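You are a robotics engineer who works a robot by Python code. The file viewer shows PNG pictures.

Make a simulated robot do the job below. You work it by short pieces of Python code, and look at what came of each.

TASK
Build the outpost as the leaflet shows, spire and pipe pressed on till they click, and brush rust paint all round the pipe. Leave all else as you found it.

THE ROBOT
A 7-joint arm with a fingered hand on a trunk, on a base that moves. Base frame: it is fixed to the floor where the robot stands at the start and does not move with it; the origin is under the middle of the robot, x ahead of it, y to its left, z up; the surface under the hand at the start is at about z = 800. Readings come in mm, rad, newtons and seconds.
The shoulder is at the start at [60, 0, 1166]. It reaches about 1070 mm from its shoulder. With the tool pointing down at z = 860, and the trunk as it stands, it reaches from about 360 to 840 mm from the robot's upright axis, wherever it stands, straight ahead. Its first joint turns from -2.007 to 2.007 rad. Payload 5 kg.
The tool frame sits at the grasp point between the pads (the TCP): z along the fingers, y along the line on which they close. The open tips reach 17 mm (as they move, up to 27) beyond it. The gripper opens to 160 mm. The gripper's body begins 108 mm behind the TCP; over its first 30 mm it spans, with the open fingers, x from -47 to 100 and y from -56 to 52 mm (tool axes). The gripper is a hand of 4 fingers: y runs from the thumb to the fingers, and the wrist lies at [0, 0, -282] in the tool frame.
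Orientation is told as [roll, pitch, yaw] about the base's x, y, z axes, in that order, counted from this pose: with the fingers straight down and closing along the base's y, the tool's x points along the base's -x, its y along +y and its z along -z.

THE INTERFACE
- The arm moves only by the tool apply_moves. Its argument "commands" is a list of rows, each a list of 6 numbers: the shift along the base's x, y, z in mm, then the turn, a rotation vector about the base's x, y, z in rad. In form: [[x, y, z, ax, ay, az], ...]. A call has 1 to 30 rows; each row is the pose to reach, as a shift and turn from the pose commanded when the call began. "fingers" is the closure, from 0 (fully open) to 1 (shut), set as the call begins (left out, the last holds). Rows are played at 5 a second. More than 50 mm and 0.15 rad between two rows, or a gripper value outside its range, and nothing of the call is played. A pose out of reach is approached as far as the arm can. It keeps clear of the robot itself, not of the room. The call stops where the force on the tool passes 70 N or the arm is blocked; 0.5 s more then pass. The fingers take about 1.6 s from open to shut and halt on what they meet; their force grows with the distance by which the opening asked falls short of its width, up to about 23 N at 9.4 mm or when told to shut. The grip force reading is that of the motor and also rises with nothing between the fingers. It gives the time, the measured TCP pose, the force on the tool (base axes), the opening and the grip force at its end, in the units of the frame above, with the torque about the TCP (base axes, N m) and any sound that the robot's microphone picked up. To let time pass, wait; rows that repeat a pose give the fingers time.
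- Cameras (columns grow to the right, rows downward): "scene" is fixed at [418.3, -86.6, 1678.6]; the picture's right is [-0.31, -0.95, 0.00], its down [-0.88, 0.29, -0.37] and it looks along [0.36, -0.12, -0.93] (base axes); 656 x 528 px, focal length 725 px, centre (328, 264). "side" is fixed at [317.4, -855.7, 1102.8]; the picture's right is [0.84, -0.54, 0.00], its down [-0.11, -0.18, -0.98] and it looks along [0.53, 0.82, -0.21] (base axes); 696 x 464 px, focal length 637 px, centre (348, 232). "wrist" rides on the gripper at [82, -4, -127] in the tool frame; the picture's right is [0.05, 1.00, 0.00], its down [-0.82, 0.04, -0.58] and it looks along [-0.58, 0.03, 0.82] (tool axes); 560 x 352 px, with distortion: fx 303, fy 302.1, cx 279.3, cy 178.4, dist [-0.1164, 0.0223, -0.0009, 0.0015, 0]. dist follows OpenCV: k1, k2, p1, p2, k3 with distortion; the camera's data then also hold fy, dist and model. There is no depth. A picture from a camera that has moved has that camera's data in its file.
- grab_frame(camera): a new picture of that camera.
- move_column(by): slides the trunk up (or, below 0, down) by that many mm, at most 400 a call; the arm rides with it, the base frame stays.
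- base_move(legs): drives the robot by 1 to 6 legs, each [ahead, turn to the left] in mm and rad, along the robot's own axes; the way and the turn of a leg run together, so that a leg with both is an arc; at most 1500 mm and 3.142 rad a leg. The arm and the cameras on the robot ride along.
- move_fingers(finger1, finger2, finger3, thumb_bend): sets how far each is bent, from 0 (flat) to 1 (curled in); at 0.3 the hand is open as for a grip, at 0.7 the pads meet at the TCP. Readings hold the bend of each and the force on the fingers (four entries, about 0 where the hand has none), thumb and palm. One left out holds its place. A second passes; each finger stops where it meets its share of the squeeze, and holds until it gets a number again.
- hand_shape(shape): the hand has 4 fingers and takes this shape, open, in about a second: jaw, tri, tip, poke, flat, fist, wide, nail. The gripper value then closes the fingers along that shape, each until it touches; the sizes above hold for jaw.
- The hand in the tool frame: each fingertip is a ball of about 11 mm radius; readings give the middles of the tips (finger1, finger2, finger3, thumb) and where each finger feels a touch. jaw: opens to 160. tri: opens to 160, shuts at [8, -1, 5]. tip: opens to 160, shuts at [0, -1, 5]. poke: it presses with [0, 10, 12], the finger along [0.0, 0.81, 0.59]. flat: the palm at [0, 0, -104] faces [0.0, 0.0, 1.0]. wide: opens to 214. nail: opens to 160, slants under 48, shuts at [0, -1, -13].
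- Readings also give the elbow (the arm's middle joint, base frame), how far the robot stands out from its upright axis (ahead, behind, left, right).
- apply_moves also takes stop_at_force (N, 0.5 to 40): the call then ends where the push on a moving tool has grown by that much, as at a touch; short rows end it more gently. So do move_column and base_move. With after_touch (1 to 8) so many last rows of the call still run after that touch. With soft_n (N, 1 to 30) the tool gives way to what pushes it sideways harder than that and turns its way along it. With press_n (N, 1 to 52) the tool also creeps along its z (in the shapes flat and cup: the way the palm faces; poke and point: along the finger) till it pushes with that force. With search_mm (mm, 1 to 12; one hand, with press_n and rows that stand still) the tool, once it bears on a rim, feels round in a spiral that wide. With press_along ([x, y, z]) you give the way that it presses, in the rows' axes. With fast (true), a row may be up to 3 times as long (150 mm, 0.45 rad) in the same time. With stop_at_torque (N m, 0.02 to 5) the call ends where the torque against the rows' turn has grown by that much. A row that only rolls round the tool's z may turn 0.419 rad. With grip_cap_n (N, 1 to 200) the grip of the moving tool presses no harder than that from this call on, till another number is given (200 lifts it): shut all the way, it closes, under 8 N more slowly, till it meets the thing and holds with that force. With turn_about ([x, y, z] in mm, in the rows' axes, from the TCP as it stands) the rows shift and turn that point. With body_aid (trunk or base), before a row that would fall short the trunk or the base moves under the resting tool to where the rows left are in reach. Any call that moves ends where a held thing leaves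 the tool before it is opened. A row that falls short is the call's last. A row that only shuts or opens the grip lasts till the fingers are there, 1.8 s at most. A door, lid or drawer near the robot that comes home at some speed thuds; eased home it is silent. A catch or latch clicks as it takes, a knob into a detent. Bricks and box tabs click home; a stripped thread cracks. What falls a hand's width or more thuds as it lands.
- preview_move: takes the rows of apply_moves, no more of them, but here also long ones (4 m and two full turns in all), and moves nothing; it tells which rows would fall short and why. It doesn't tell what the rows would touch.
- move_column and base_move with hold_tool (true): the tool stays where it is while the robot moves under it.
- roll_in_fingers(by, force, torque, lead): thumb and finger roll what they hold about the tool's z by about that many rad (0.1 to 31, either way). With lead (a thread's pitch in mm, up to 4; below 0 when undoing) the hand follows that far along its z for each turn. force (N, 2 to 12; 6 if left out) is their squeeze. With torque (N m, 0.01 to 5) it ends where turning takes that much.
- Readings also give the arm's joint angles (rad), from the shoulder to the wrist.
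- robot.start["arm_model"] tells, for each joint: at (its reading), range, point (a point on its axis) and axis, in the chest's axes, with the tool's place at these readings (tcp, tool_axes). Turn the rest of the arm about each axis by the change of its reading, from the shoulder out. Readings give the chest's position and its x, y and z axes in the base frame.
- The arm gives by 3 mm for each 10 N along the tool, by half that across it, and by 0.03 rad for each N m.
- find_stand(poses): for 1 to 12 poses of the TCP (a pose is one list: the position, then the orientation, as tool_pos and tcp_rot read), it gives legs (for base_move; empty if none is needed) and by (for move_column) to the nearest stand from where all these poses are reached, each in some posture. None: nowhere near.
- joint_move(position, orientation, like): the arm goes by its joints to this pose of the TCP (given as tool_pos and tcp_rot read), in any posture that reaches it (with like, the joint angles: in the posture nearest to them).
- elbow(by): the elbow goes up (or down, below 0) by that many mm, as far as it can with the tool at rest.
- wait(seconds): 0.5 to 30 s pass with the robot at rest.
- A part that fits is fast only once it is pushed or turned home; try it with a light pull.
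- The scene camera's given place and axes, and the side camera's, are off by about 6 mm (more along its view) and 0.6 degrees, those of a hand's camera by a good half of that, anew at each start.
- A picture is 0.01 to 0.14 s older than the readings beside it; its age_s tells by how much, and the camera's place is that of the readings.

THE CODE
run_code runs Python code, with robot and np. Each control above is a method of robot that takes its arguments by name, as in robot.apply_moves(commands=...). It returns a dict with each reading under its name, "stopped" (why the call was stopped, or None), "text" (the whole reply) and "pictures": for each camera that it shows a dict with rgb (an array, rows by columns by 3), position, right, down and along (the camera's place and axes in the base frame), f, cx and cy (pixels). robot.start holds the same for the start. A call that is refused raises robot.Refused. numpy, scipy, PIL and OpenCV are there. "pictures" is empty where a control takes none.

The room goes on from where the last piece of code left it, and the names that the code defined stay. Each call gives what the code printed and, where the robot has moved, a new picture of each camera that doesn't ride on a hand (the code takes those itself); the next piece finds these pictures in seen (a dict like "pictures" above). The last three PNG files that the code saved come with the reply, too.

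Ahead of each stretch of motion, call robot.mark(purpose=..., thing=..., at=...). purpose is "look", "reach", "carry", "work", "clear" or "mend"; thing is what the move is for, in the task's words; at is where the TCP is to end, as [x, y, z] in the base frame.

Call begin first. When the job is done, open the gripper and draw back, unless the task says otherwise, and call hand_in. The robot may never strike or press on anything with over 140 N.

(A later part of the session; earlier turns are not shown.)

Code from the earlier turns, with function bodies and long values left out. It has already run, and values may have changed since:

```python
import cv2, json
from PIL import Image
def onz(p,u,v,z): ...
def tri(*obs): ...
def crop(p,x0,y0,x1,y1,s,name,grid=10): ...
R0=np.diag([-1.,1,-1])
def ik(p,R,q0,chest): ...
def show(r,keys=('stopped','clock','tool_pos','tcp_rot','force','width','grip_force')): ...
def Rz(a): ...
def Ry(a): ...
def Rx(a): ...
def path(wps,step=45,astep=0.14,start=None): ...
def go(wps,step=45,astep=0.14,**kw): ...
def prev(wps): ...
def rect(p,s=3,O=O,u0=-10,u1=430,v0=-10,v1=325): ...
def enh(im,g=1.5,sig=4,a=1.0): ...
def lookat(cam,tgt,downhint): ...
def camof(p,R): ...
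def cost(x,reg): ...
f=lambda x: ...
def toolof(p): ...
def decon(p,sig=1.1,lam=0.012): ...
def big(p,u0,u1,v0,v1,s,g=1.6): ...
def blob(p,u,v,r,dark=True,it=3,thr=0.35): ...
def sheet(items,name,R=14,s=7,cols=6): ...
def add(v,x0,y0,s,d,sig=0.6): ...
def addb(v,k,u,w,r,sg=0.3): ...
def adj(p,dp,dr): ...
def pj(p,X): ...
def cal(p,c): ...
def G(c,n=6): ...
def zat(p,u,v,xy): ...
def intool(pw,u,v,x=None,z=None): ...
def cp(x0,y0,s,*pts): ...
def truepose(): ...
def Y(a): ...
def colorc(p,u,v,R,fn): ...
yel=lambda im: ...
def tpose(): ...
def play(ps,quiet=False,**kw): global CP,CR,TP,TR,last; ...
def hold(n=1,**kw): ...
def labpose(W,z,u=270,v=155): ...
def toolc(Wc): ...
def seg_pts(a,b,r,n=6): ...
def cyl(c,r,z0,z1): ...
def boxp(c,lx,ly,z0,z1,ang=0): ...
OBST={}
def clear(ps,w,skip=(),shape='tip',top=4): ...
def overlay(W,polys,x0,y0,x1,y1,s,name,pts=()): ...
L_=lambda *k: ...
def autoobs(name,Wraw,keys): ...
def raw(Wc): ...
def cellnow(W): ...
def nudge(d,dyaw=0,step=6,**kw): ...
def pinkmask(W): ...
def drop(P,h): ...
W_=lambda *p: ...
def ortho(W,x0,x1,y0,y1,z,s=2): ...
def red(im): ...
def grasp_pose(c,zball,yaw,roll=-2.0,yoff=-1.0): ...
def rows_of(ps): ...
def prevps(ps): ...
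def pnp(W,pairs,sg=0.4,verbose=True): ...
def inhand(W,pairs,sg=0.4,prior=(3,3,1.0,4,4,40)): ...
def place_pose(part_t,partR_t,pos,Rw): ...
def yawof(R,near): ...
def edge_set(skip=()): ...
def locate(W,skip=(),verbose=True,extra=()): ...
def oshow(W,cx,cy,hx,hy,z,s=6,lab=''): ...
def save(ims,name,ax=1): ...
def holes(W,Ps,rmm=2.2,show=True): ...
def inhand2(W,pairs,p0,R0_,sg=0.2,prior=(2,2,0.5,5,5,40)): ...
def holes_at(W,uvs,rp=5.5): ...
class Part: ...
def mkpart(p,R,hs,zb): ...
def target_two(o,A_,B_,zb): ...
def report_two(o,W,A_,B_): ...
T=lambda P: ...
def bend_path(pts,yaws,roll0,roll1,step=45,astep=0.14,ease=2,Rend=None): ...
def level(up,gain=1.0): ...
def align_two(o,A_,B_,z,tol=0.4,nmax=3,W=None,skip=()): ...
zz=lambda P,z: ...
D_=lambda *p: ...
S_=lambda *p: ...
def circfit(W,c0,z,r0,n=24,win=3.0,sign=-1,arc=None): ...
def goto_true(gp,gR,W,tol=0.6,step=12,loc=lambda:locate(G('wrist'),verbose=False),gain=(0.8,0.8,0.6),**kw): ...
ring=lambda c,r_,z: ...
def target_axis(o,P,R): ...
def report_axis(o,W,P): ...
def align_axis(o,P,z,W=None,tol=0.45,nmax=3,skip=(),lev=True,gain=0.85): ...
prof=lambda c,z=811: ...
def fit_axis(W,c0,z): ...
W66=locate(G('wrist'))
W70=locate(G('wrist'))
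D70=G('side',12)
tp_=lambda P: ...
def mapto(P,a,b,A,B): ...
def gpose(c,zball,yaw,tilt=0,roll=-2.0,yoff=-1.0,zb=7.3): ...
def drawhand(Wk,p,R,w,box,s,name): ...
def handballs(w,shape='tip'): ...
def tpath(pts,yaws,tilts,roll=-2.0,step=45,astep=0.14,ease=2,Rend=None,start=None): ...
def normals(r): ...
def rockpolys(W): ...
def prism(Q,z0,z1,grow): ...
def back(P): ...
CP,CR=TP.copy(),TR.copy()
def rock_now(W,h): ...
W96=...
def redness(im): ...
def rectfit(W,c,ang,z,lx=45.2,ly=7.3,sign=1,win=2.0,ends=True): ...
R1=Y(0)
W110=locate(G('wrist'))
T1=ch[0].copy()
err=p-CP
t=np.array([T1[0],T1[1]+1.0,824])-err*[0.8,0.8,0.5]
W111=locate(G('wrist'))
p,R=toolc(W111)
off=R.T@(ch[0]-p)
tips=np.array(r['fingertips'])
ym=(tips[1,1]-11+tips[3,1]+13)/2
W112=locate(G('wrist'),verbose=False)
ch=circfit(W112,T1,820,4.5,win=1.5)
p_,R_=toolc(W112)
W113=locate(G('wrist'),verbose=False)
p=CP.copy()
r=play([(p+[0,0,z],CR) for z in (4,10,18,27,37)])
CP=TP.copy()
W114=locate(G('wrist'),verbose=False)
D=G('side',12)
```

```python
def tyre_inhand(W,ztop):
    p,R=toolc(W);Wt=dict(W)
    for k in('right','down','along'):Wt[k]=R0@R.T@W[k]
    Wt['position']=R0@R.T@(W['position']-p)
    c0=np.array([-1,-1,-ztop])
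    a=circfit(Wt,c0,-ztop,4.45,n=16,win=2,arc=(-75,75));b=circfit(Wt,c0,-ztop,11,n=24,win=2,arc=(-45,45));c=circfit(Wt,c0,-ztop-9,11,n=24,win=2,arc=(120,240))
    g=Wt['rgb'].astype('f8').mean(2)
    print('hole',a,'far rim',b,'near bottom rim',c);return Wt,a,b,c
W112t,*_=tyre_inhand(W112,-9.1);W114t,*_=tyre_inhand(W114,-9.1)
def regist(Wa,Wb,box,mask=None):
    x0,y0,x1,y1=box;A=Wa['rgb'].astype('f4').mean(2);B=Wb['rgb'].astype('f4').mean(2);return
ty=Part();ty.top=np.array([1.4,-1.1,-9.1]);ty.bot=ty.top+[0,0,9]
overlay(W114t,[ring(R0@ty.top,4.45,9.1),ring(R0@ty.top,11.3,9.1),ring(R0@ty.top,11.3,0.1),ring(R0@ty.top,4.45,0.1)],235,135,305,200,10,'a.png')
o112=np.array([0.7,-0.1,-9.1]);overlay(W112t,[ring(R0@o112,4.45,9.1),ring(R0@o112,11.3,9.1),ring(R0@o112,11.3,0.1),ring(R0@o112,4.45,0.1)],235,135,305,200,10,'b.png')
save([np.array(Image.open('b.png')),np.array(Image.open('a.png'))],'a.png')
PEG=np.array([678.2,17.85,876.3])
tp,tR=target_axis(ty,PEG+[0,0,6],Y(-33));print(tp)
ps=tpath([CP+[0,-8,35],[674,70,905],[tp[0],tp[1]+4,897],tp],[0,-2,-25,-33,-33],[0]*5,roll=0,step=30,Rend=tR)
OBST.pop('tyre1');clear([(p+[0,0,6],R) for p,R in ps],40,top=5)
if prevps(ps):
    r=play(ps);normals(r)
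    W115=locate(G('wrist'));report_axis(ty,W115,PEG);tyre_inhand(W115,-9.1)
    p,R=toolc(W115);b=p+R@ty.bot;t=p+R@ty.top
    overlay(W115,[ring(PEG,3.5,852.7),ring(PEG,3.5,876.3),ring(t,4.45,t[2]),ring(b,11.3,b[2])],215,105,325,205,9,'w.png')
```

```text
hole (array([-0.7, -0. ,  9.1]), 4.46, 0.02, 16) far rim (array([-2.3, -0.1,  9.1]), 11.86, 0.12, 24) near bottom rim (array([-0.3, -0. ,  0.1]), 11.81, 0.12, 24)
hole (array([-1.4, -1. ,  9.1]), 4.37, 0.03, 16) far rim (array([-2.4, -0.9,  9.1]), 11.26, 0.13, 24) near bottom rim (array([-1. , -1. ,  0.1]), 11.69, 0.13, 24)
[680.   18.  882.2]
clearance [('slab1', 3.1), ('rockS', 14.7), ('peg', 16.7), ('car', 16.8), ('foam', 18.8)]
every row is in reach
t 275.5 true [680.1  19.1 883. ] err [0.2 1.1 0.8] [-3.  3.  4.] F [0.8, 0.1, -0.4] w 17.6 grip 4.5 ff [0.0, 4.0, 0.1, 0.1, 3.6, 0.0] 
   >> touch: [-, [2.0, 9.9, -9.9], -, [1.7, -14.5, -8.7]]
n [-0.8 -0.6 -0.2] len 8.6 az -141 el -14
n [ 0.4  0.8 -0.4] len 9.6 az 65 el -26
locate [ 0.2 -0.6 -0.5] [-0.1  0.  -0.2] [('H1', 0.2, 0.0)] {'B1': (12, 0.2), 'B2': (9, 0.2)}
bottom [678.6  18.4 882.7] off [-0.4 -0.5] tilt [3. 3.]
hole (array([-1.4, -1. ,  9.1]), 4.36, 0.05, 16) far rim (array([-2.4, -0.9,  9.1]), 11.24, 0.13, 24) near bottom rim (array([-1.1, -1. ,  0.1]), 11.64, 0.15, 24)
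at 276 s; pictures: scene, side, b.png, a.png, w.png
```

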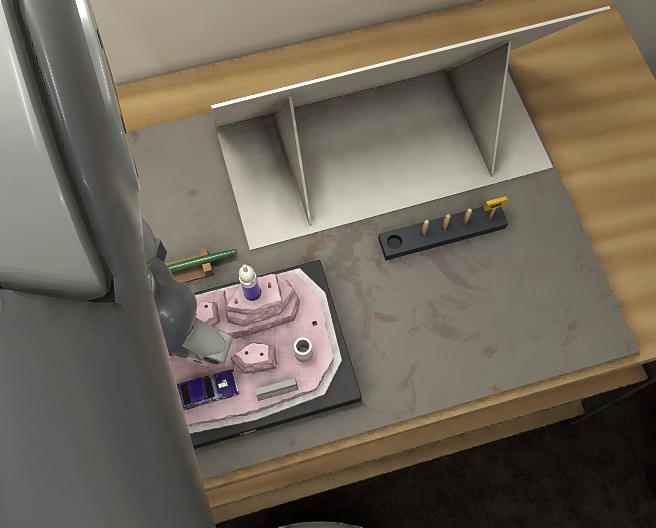

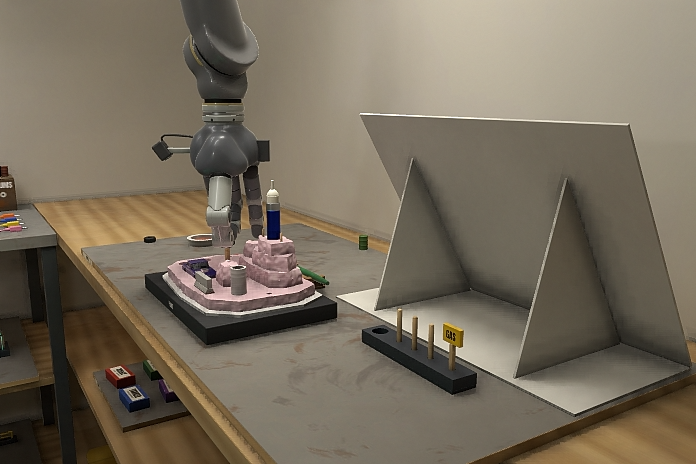

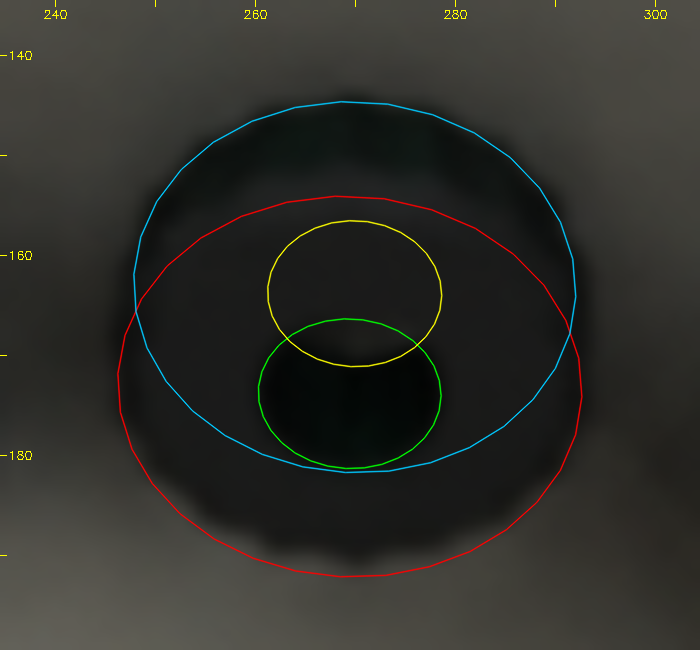

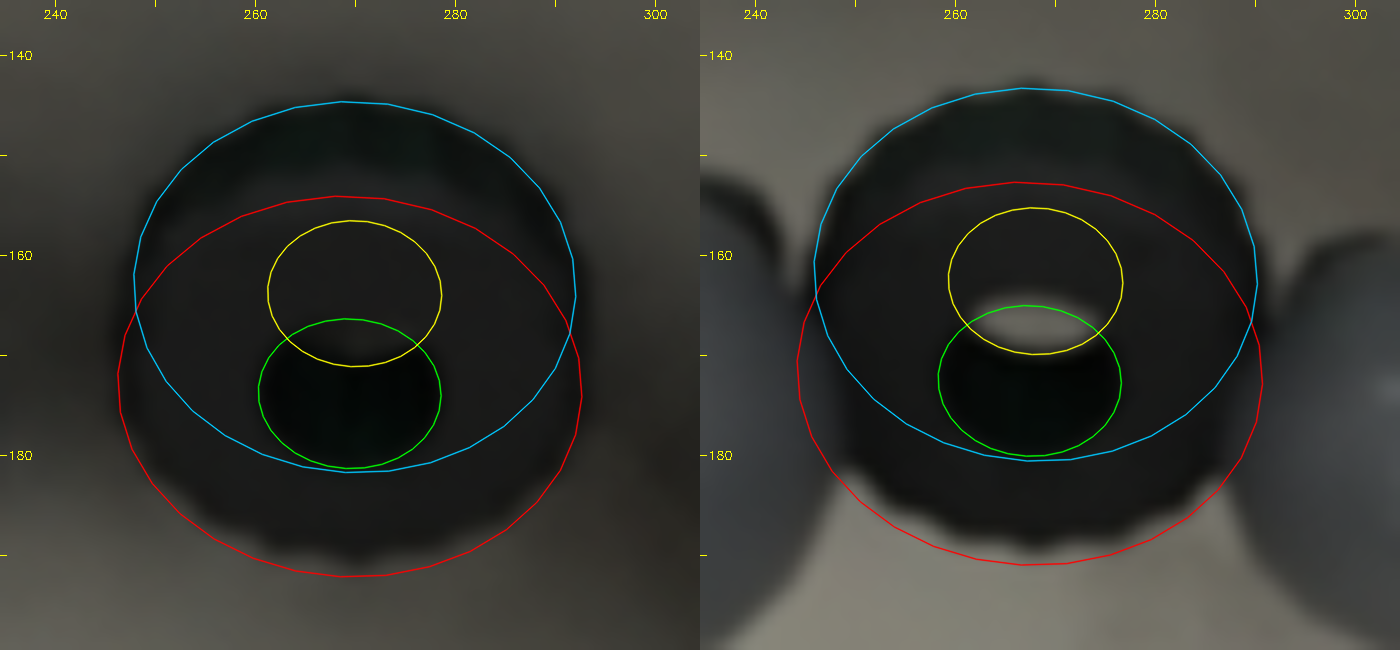

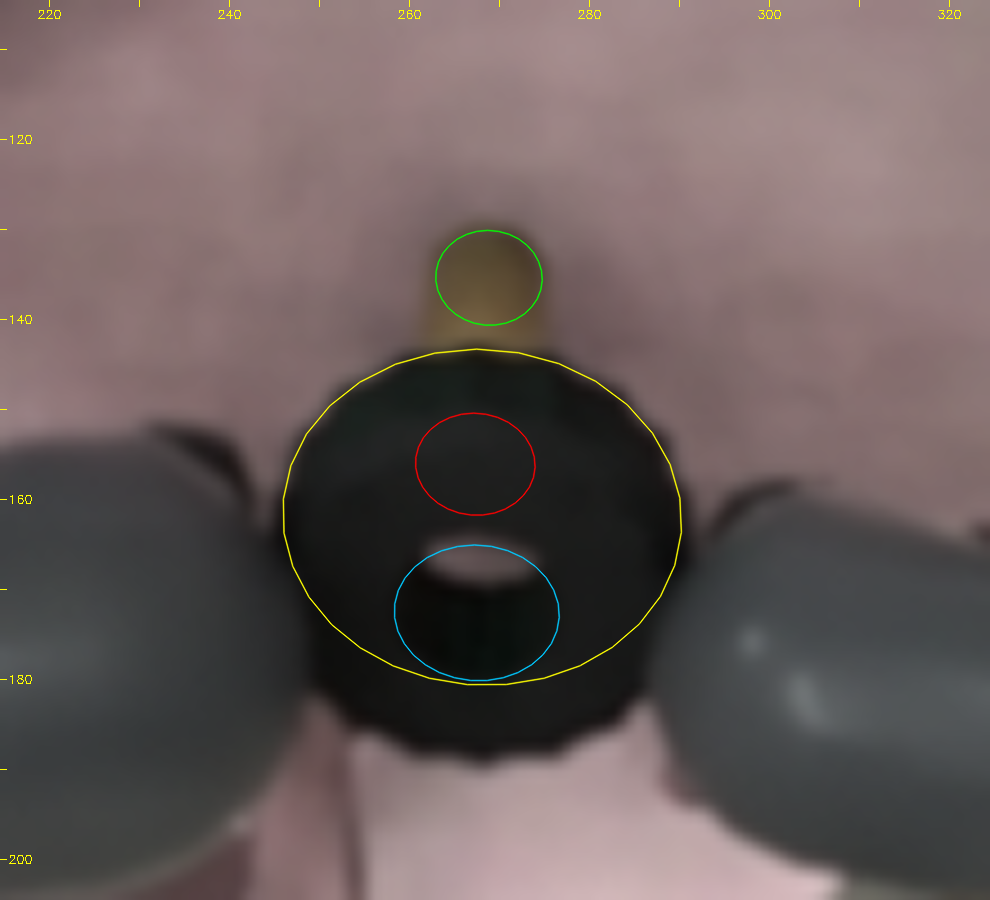

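```python
r=go([(CP+[-0.3,-0.4,-5],CR)],step=6,quiet=True)
W116=locate(G('wrist',4));e,zb,up=report_axis(ty,W116,PEG)
if np.linalg.norm(e)<1.1:
    p=CP+np.array([*(0.6*e),0])
    r=play([(p+[0,0,-z],CR) for z in np.linspace(0.8,zb-864,7)],stop_at_force=1.3);normals(r)
    W117=locate(G('wrist'));report_axis(ty,W117,PEG)
    Image.fromarray(cv2.resize(W117['rgb'],None,fx=2,fy=2,interpolation=cv2.INTER_CUBIC)).save('w.png')
    crop(W117,215,105,325,205,8,'a.png')
```

```text
locate [-0.8  0.2 -0.8] [ 0.1  0.  -0.1] [('H1', 0.1, -0.0)] {'B1': (12, 0.1), 'B2': (9, 0.3)}
bottom [678.3  17.7 877.5] off [-0.1  0.2] tilt [3. 4.]
t 277.9 true [678.7  18.7 866.1] err [-0.9  1.   2.4] [-4.  2.  5.] F [0.1, -0.2, 0.0] w 17.6 grip 5.6 ff [0.0, 3.9, 0.0, 0.1, 3.7, 0.0] 
   >> touch: [-, [2.2, 9.8, -8.7], -, [2.2, -13.8, -8.3]]
n [-0.7 -0.6 -0.4] len 9.1 az -142 el -21
n [ 0.3  0.8 -0.5] len 10.4 az 68 el -26
locate [ 0.7 -0.6 -2.1] [-0.3 -0.1 -0.2] [('H1', -0.0, -0.2), ('H3', 0.1, 0.3)] {'B1': (12, 0.2), 'B2': (9, 0.3)}
bottom [677.7  17.9 864.1] off [ 0.5 -0.1] tilt [2. 4.]
at 278 s; pictures: scene, side, w.png, a.png
```

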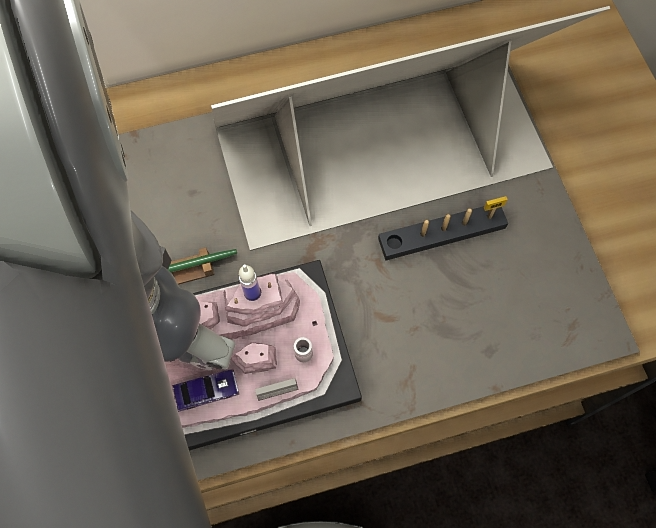

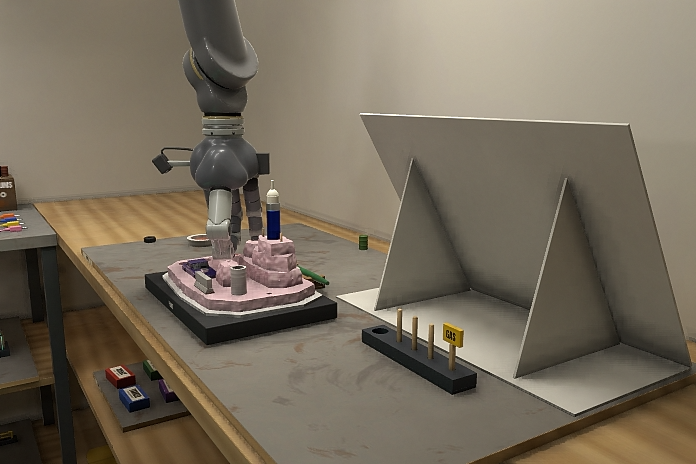

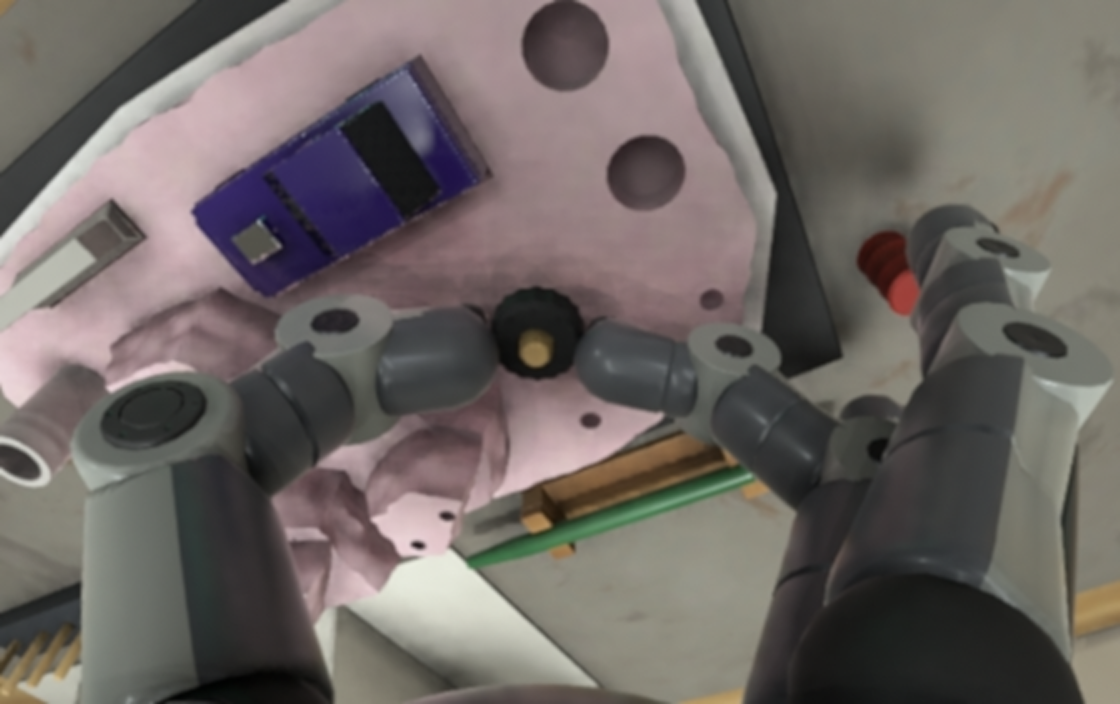

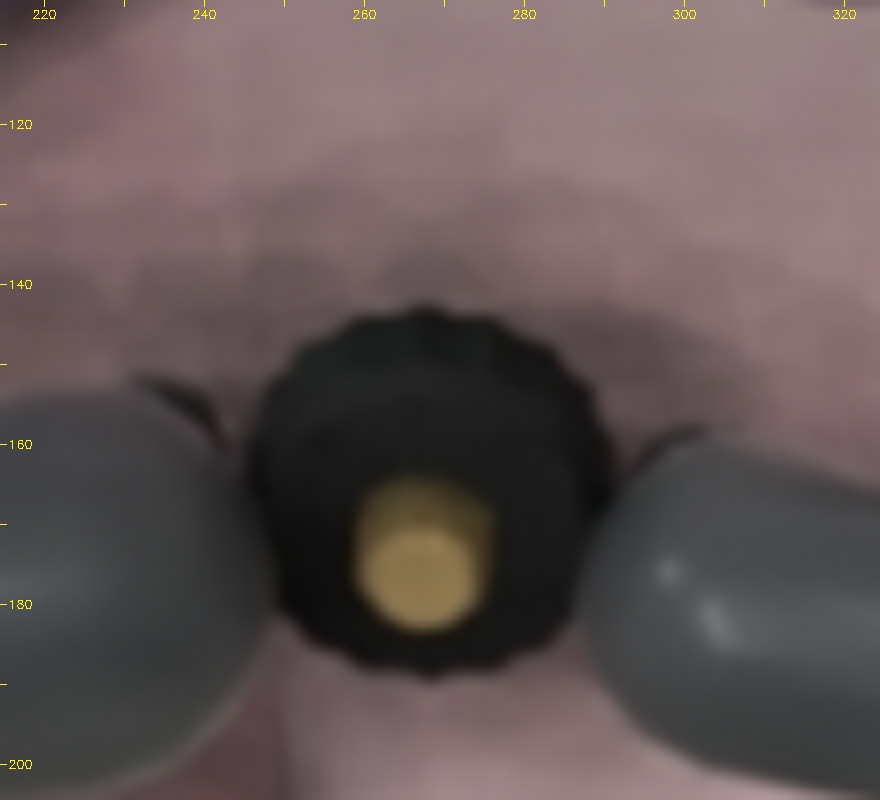

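```python
robot.mark(purpose='clear',thing='tyre',at=[679,22,895])
r=hold(1,fingers=0.79)
W118=locate(G('wrist'));ch=circfit(W118,PEG,861.7,11.2,win=2,arc=(-60,120));print(ch)
overlay(W118,[ring(PEG,11.3,852.7),ring(PEG,11.3,861.7)],215,105,325,205,7,'a.png')
T2=tri((W96,372,319),(W66,272.8,331),(W70,273,337.3),(D70,149.2,237.5));print(T2)
T2=onz(W96,371.8,318.6,820);print(T2,onz(W66,272.8,330.8,820))
hp=np.array([T2[0],T2[1]+1,850])
ps0=path([(CP+[0,0,12],CR),(CP+[0,3,28],CR)],step=20)
ps=tpath([[678,120,910],[675,340,890],hp],[-33,-25,-4,0],[0]*4,roll=0,ease=1,start=ps0[-1])
if prevps(ps0+ps):
    play(ps0,quiet=True)
    robot.mark(purpose='reach',thing='second tyre',at=[float(T2[0]),float(T2[1]),811])
    r=play(ps);print(r['fingertips'])
    W119=G('wrist');Image.fromarray(cv2.resize(W119['rgb'],None,fx=2,fy=2,interpolation=cv2.INTER_CUBIC)).save('w.png')
    u,v=holes(W119,[T2],rmm=4.5)[0];ch=circfit(W119,onz(W119,u,v,820),820,4.45,win=2,arc=(-80,80));print(ch)
    overlay(W119,[ring(ch[0],4.45,820),ring(ch[0],11.3,811)],215,95,325,195,7,'b.png')
```

```text
t 279.4 true [678.8  18.7 866.2] err [-0.8  1.   2.6] [-4.  2.  5.] F [-0.3, -0.7, -0.5] w 33.1 grip 0.0 ff [0.1, 0.1, 0.0, 0.0, 0.1, 0.0] 
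   >> mean force: [-0.16, 0.32, -0.04]
locate [ 0.7 -0.6 -2.1] [-0.2 -0.  -0.2] [('H1', 0.0, -0.2), ('H3', 0.1, 0.2)] {'B1': (12, 0.2), 'B2': (9, 0.3)}
(array([676.8,  18.2, 861.7]), 12.84, 0.25, 21)
(array([677.1, 417.8, 819.2]), array([0.8, 0.7, 0.2, 1. ]))
[676.6 417.  820. ] [676.5 415.9 820. ]
every row is in reach
t 283.1 true [677.  418.5 851.1] err [0.3 0.6 1.1] [ 1.  1. -4.] F [-0.2, 0.5, -0.5] w 33.2 grip 0.1 ff [0.1, 0.0, 0.0, 0.1, 0.1, 0.0] 
[[29.7, 124.9, -14.6], [-0.2, 26.8, -11.4], [-29.2, 122.5, -13.1], [0.5, -30.0, -14.0]]
(array([677.4, 414.5, 820. ]), 4.49, 0.02, 24)
at 283 s; pictures: scene, side, a.png, w.png, b.png
```

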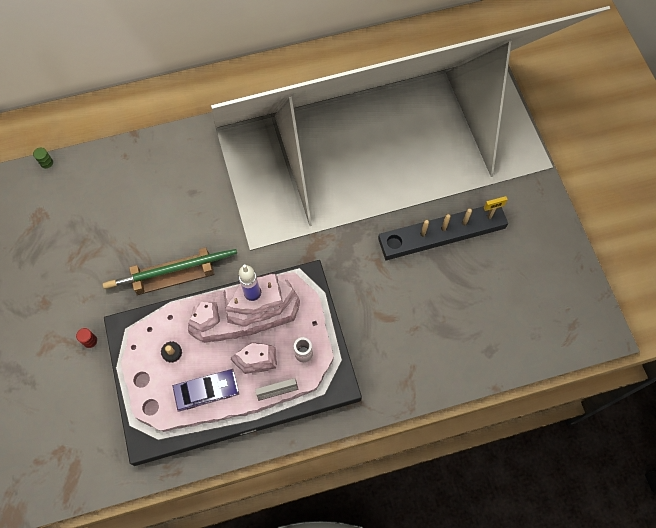

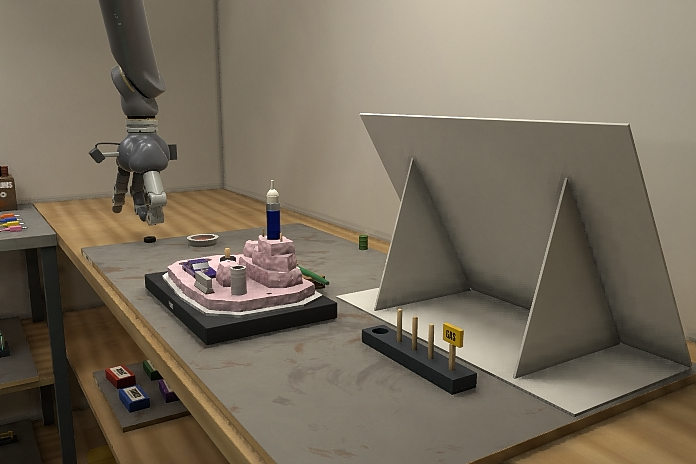

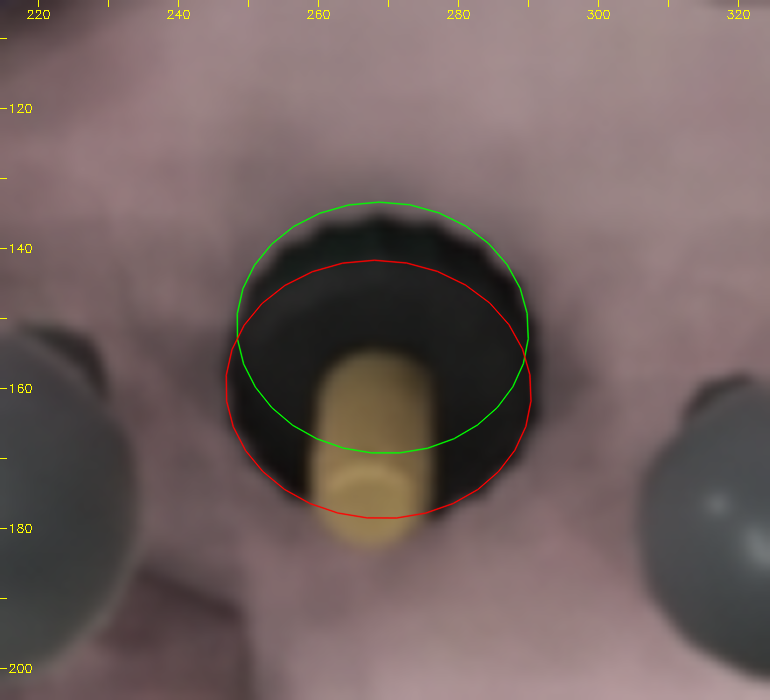

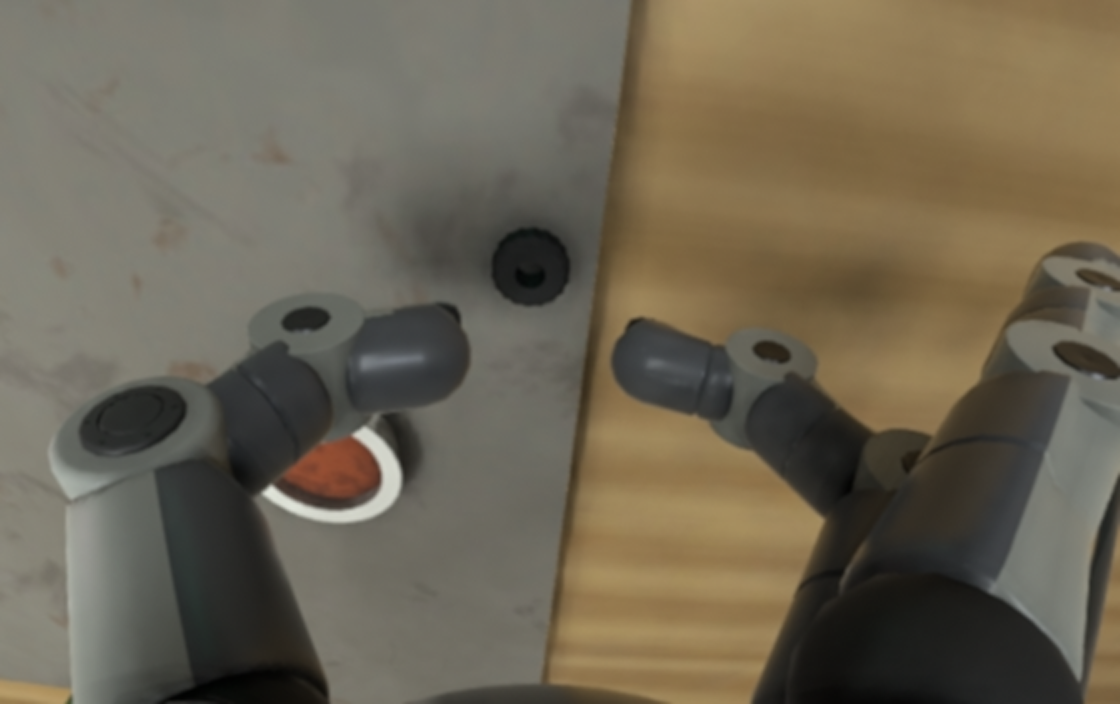

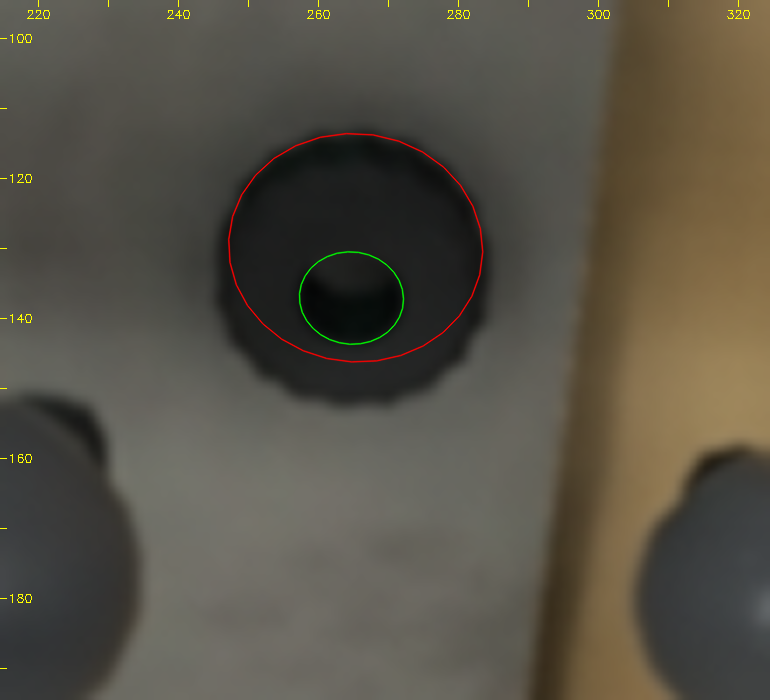

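```python
T2=ch[0].copy();R2=Y(-35)
p,R=toolc(W119);err=p-CP
t=np.array([T2[0],T2[1],823])+R2@[0,0.8,0]-err*[0.8,0.8,0.5]
r=go([(t,R2)],step=12,astep=0.14,quiet=True)
W120=G('wrist');p,R=toolc(W120);ch=circfit(W120,T2,820,4.45,win=2,arc=(-115,45));off=R.T@(ch[0]-p);print(ch,off)
pp_=CP+R@np.array([off[0]*0.8,(off[1]+0.8)*0.8,0]);pp_[2]=CP[2]
r=play([(pp_+[0,0,-z],CR) for z in (3,6,8.5,10.5,12.5,14.5,16)],stop_at_force=1.8)
W121=G('wrist');W121t,a,b,c=tyre_inhand(W121,toolc(W121)[0][2]-820);print(toolc(W121)[0])
crop(W121,200,120,340,220,6,'a.png')
```

```text
(array([677.5, 415.2, 820. ]), 4.42, 0.02, 24) [-0.8 -1.4  3.7]
t 286.4 true [676.2 417.  811. ] err [-1.6  3.1  0. ] [-2.  3.  5.] F [-0.8, -0.9, 2.7] w 33.4 grip 0.0 ff [0.0, 1.4, 0.0, 0.0, 0.3, 0.0] STOP stopped in row 7: the force on the tool changed by as much as was aske
   >> touch: [-, [-1.6, 19.6, -1.3], -, -]
hole (array([ 0.2, -0.9,  9. ]), 4.46, 0.02, 16) far rim (array([-0.7, -0.8,  9. ]), 11.47, 0.12, 24) near bottom rim (array([ 0.7, -0.8, -0. ]), 11.66, 0.13, 24)
[676.2 417.  811. ]
at 286 s; pictures: scene, side, a.png
```

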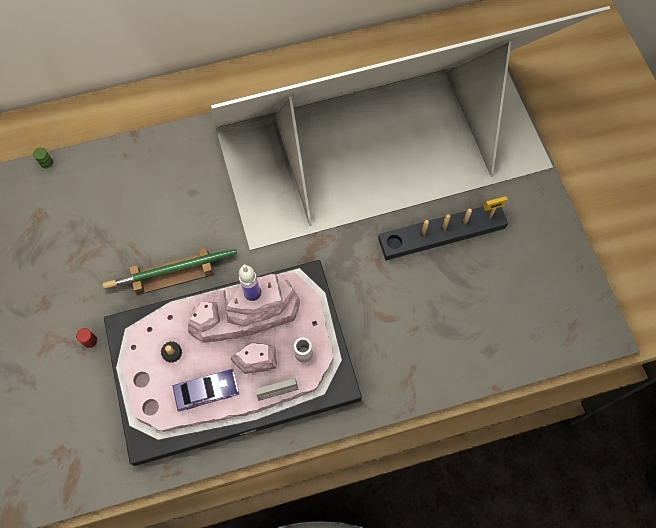

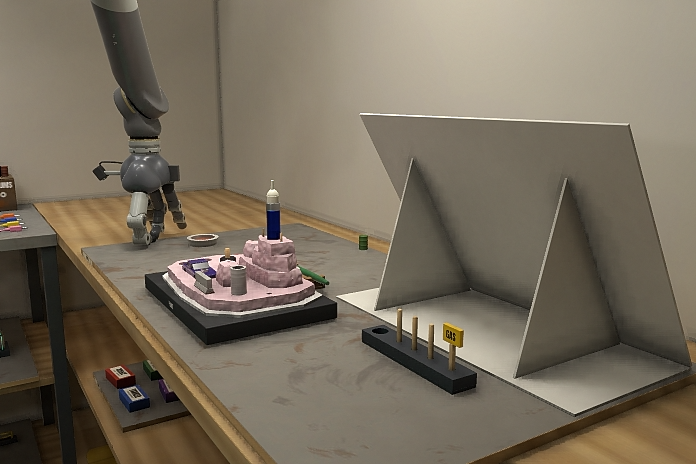

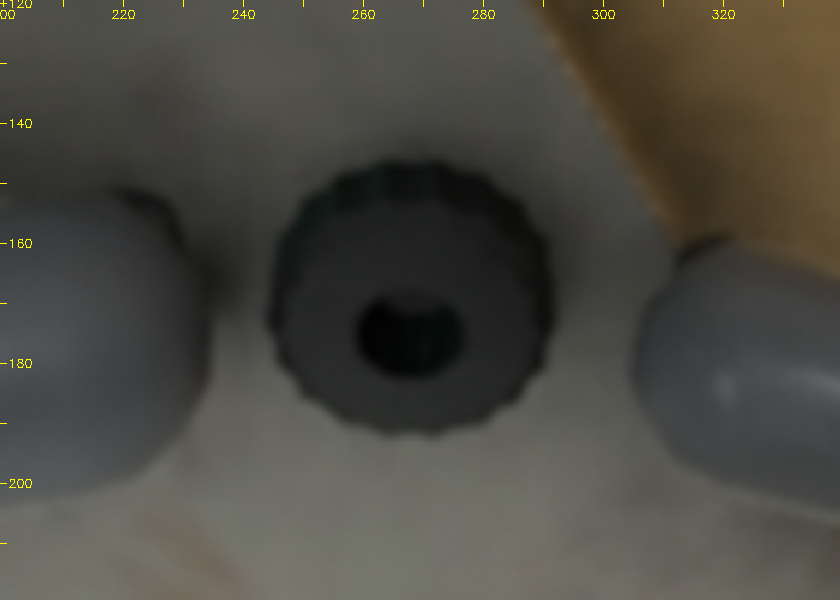

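```python
r=hold(1,fingers=1.0,grip_cap_n=5);normals(r);print(r['fingertips'])
ff=r['finger forces']
if ff[1]>2.5 and ff[4]>2.5 and r['width']<24:
    robot.mark(purpose='carry',thing='second tyre',at=[679,18,864])
    p=CP.copy()
    r=play([(p+[0,0,z],CR) for z in (2,6,12,20)]);normals(r)
W122=G('wrist');W122t,a,b,c=tyre_inhand(W122,-9.0)
save([crop(W121,210,120,330,220,6,'a.png'),crop(W122,210,120,330,220,6,'a.png')],'a.png')
```

```text
t 287.1 true [677.6 415.6 811.4] err [-0.3  1.7  0.4] [-2.  4.  5.] F [0.0, -1.1, 1.4] w 22.2 grip 1.4 ff [0.1, 0.9, 0.0, 0.1, 1.6, 0.1] 
   >> mean force: [0.07, -0.13, 1.04]
   >> touch: [-, [0.9, 11.2, -10.0], -, [0.2, -19.0, -5.2]]
n [-0.7 -0.7 -0.1] len 9.1 az -133 el -9
n [ 0.2  0.4 -0.9] len 10.4 az 66 el -63
[[29.7, 124.9, -14.6], [-0.4, 20.1, -11.4], [-30.0, 120.9, -12.2], [-0.7, -23.7, -14.4]]
hole (array([-0. , -0.2,  9. ]), 4.45, 0.02, 16) far rim (array([-0.9, -0.2,  9. ]), 11.45, 0.12, 24) near bottom rim (array([ 0.4, -0.2,  0. ]), 11.66, 0.13, 24)
at 287 s; pictures: scene, side, a.png
```

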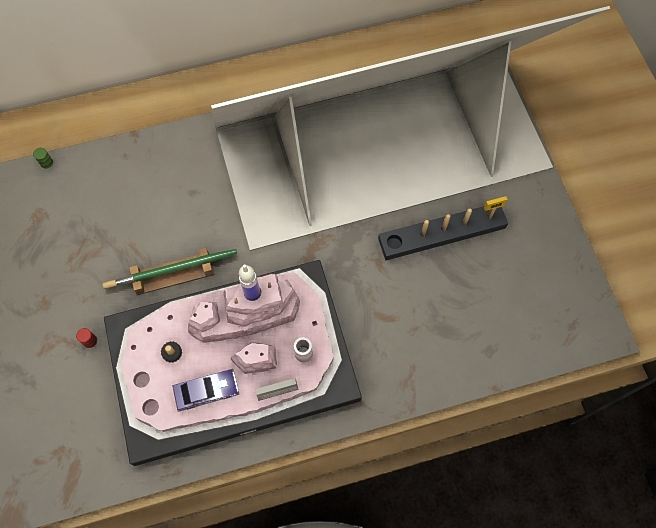

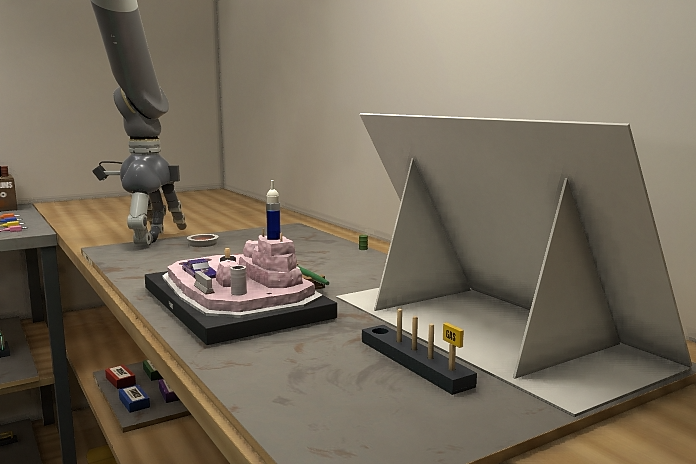

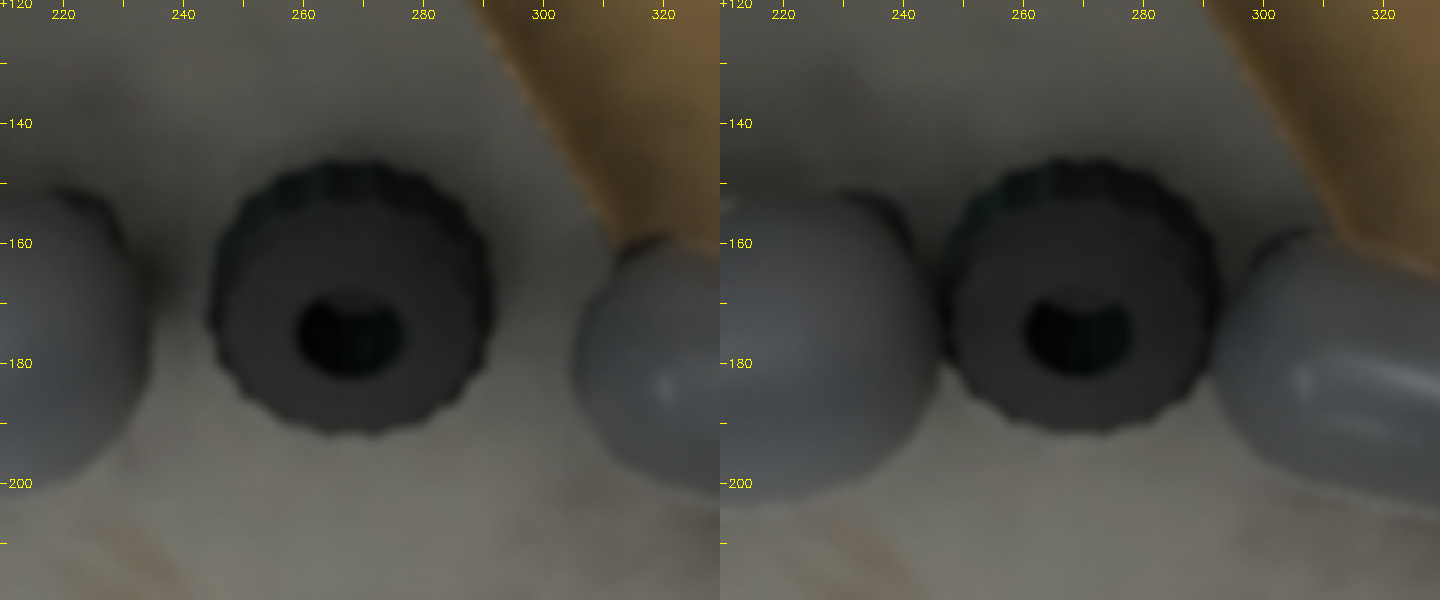

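```python
r=hold(3,fingers=1.0,grip_cap_n=5);normals(r);print(r['fingertips'])
ff=r['finger forces']
if ff[1]>2.5 and ff[4]>2.5 and r['width']<24:
    robot.mark(purpose='carry',thing='second tyre',at=[679,18,864])
    p=CP.copy()
    r=play([(p+[0,0,z],CR) for z in (2,6,12,20)]);normals(r)
W122=G('wrist');W122t,a,b,c=tyre_inhand(W122,-9.0)
save([crop(W121,210,120,330,220,6,'a.png'),crop(W122,210,120,330,220,6,'a.png')],'a.png')
```

```text
t 288.1 true [677.7 415.8 811.2] err [-0.1  1.9  0.2] [-1.  3.  5.] F [-1.2, 0.1, -0.5] w 18.7 grip 5.5 ff [0.1, 3.4, 0.0, 0.0, 3.2, 0.0] 
   >> mean force: [0.04, 0.22, 0.22]
   >> touch: [-, [0.9, 9.9, -9.7], -, [0.4, -13.8, -9.8]]
n [-0.6 -0.7 -0.2] len 8.1 az -131 el -14
n [ 0.4  0.8 -0.4] len 11.0 az 62 el -25
[[30.5, 105.2, -1.1], [0.0, 17.7, -11.7], [-29.6, 108.9, -3.8], [-0.7, -23.7, -14.4]]
t 289.6 true [677.4 415.1 830.4] err [-0.5  1.2 -0.7] [-1.  4. -3.] F [-0.1, 0.5, 0.0] w 18.0 grip 4.9 ff [0.0, 3.7, 0.0, 0.0, 3.5, 0.0] 
   >> touch: [-, [0.6, 10.3, -9.8], -, [0.0, -14.0, -9.6]]
n [-0.6 -0.7 -0.2] len 7.7 az -130 el -14
n [ 0.5  0.8 -0.4] len 10.8 az 59 el -26
hole (array([-0. , -1.2,  9. ]), 4.4, 0.02, 16) far rim (array([-0.8, -1. ,  9. ]), 11.28, 0.14, 24) near bottom rim (array([ 0.3, -1.2,  0. ]), 11.59, 0.12, 24)
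at 290 s; pictures: scene, side, a.png
```

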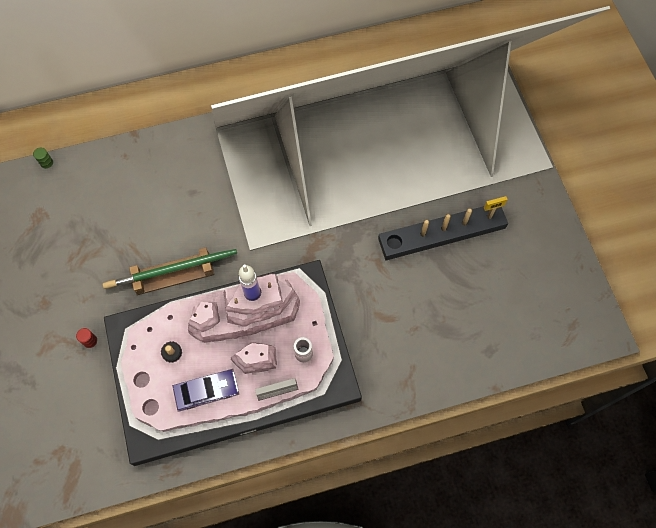

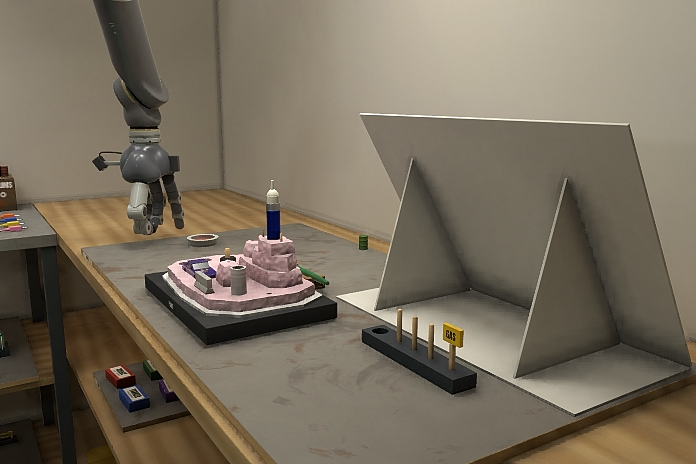

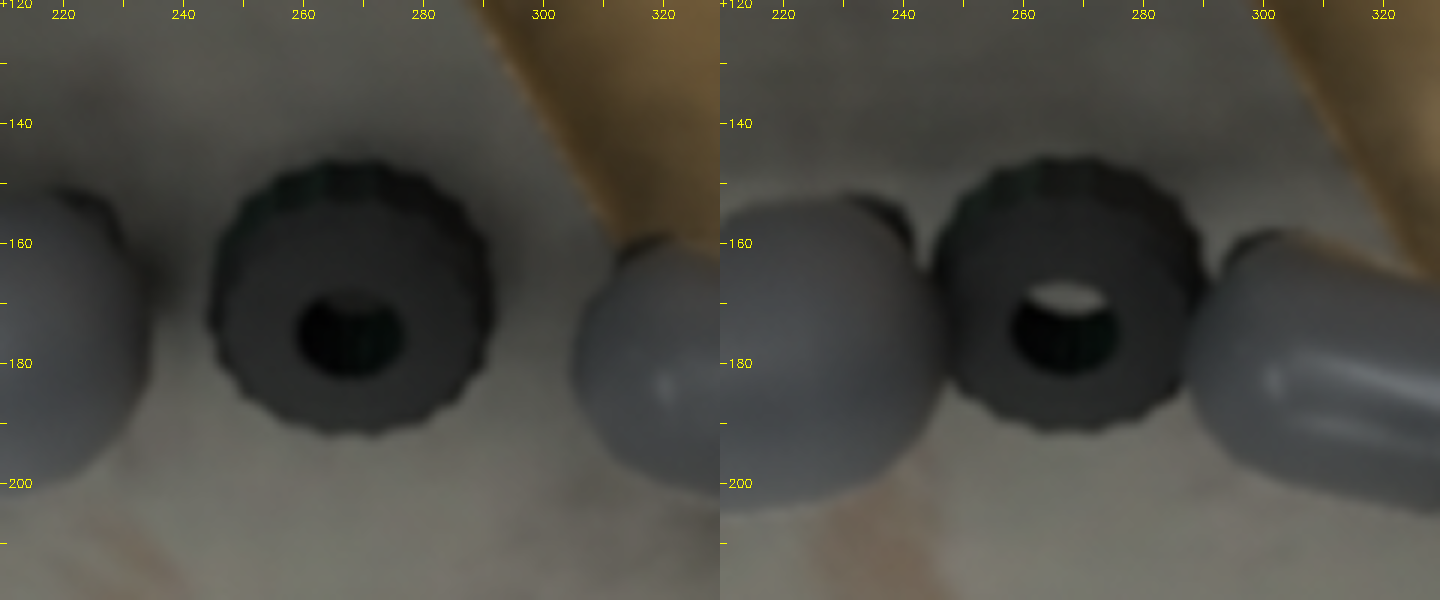

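```python
ty=Part();ty.top=np.array([0.0,-1.2,-9.0]);ty.bot=ty.top+[0,0,9]
tp,tR=target_axis(ty,PEG+[0,0,6],Y(-33))
ps=tpath([CP+[0,-15,35],[678,200,905],[678,70,905],[tp[0],tp[1]+4,897],tp],[-35,-35,-34,-33,-33,-33],[0]*6,roll=0,step=38,Rend=tR)
OBST.pop('tyre2')
r=play(ps);normals(r)
W123=locate(G('wrist'));e,zb,up=report_axis(ty,W123,PEG);tyre_inhand(W123,-9.0)
r=go([(CP+np.array([*(0.7*e),877.7-zb]),CR)],step=6,quiet=True)
W124=locate(G('wrist',4));e,zb,up=report_axis(ty,W124,PEG)
if np.linalg.norm(e)>=1.0:
    r=go([(CP+np.array([*(0.6*e),0]),CR)],step=6,quiet=True);W124=locate(G('wrist',4));e,zb,up=report_axis(ty,W124,PEG)
if np.linalg.norm(e)<1.0:
    p=CP+np.array([*(0.6*e),0])
    r=play([(p+[0,0,-z],CR) for z in np.linspace(0.8,zb-863,7)],stop_at_force=1.3);normals(r)
    W125=locate(G('wrist'));report_axis(ty,W125,PEG)
    crop(W125,215,105,325,205,8,'a.png')
```

```text
t 292.8 true [678.4  22.4 881.4] err [-0.5  3.5 -0.9] [-3. -1.  1.] F [0.3, -0.2, -1.0] w 18.0 grip 5.3 ff [0.1, 3.7, 0.1, 0.0, 3.3, 0.0] 
   >> touch: [-, [1.9, 9.7, -10.0], -, [0.4, -13.7, -8.8]]
n [-0.7 -0.7 -0.2] len 8.4 az -136 el -12
n [ 0.4  0.8 -0.5] len 11.5 az 63 el -29
locate [ 0.7 -1.9  0.3] [-0.4 -0.2 -0. ] [('H1', 0.1, 0.0)] {'B1': (12, 0.1), 'B2': (9, 0.2)}
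bottom [678.4  19.4 881.7] off [-0.2 -1.6] tilt [-1.  4.]
hole (array([ 0.1, -1.2,  9. ]), 4.38, 0.02, 16) far rim (array([-0.7, -1.1,  9. ]), 11.01, 0.13, 24) near bottom rim (array([ 0.1, -0.9,  0. ]), 11.41, 0.14, 17)
locate [ 0.2  0.5 -0.8] [ 0.   0.2 -0. ] [('H1', 0.1, -0.0)] {'B1': (12, 0.1), 'B2': (11, 0.2)}
bottom [677.2  18.9 878.1] off [ 1. -1.] tilt [-2.  4.]
locate [-0.1 -0.9 -0.4] [-0.1 -0.2  0.1] [('H1', 0.1, 0.0)] {'B1': (12, 0.2), 'B2': (9, 0.2)}
bottom [678.   17.7 878.4] off [0.2 0.1] tilt [-2.  6.]
t 295.4 true [679.1  18.8 862.8] err [-0.3  1.6 -0.1] [-5. -3. -1.] F [0.2, 0.4, 1.1] w 18.0 grip 5.2 ff [0.0, 3.9, 0.0, 0.0, 4.0, 0.0] 
   >> touch: [-, [0.9, 10.3, -9.4], -, [0.4, -13.8, -9.1]]
n [-0.6 -0.7 -0.3] len 7.8 az -130 el -17
n [ 0.4  0.8 -0.5] len 11.3 az 63 el -28
locate [-0.2 -0.9 -0.1] [-0.5  0.2 -0.8] [('H1', 0.2, -0.2), ('H3', 0.1, 0.3)] {'B1': (12, 0.2), 'B2': (11, 0.3)}
bottom [678.3  16.9 862.8] off [-0.1  0.9] tilt [-3.  6.]
at 296 s; pictures: scene, side, a.png
```

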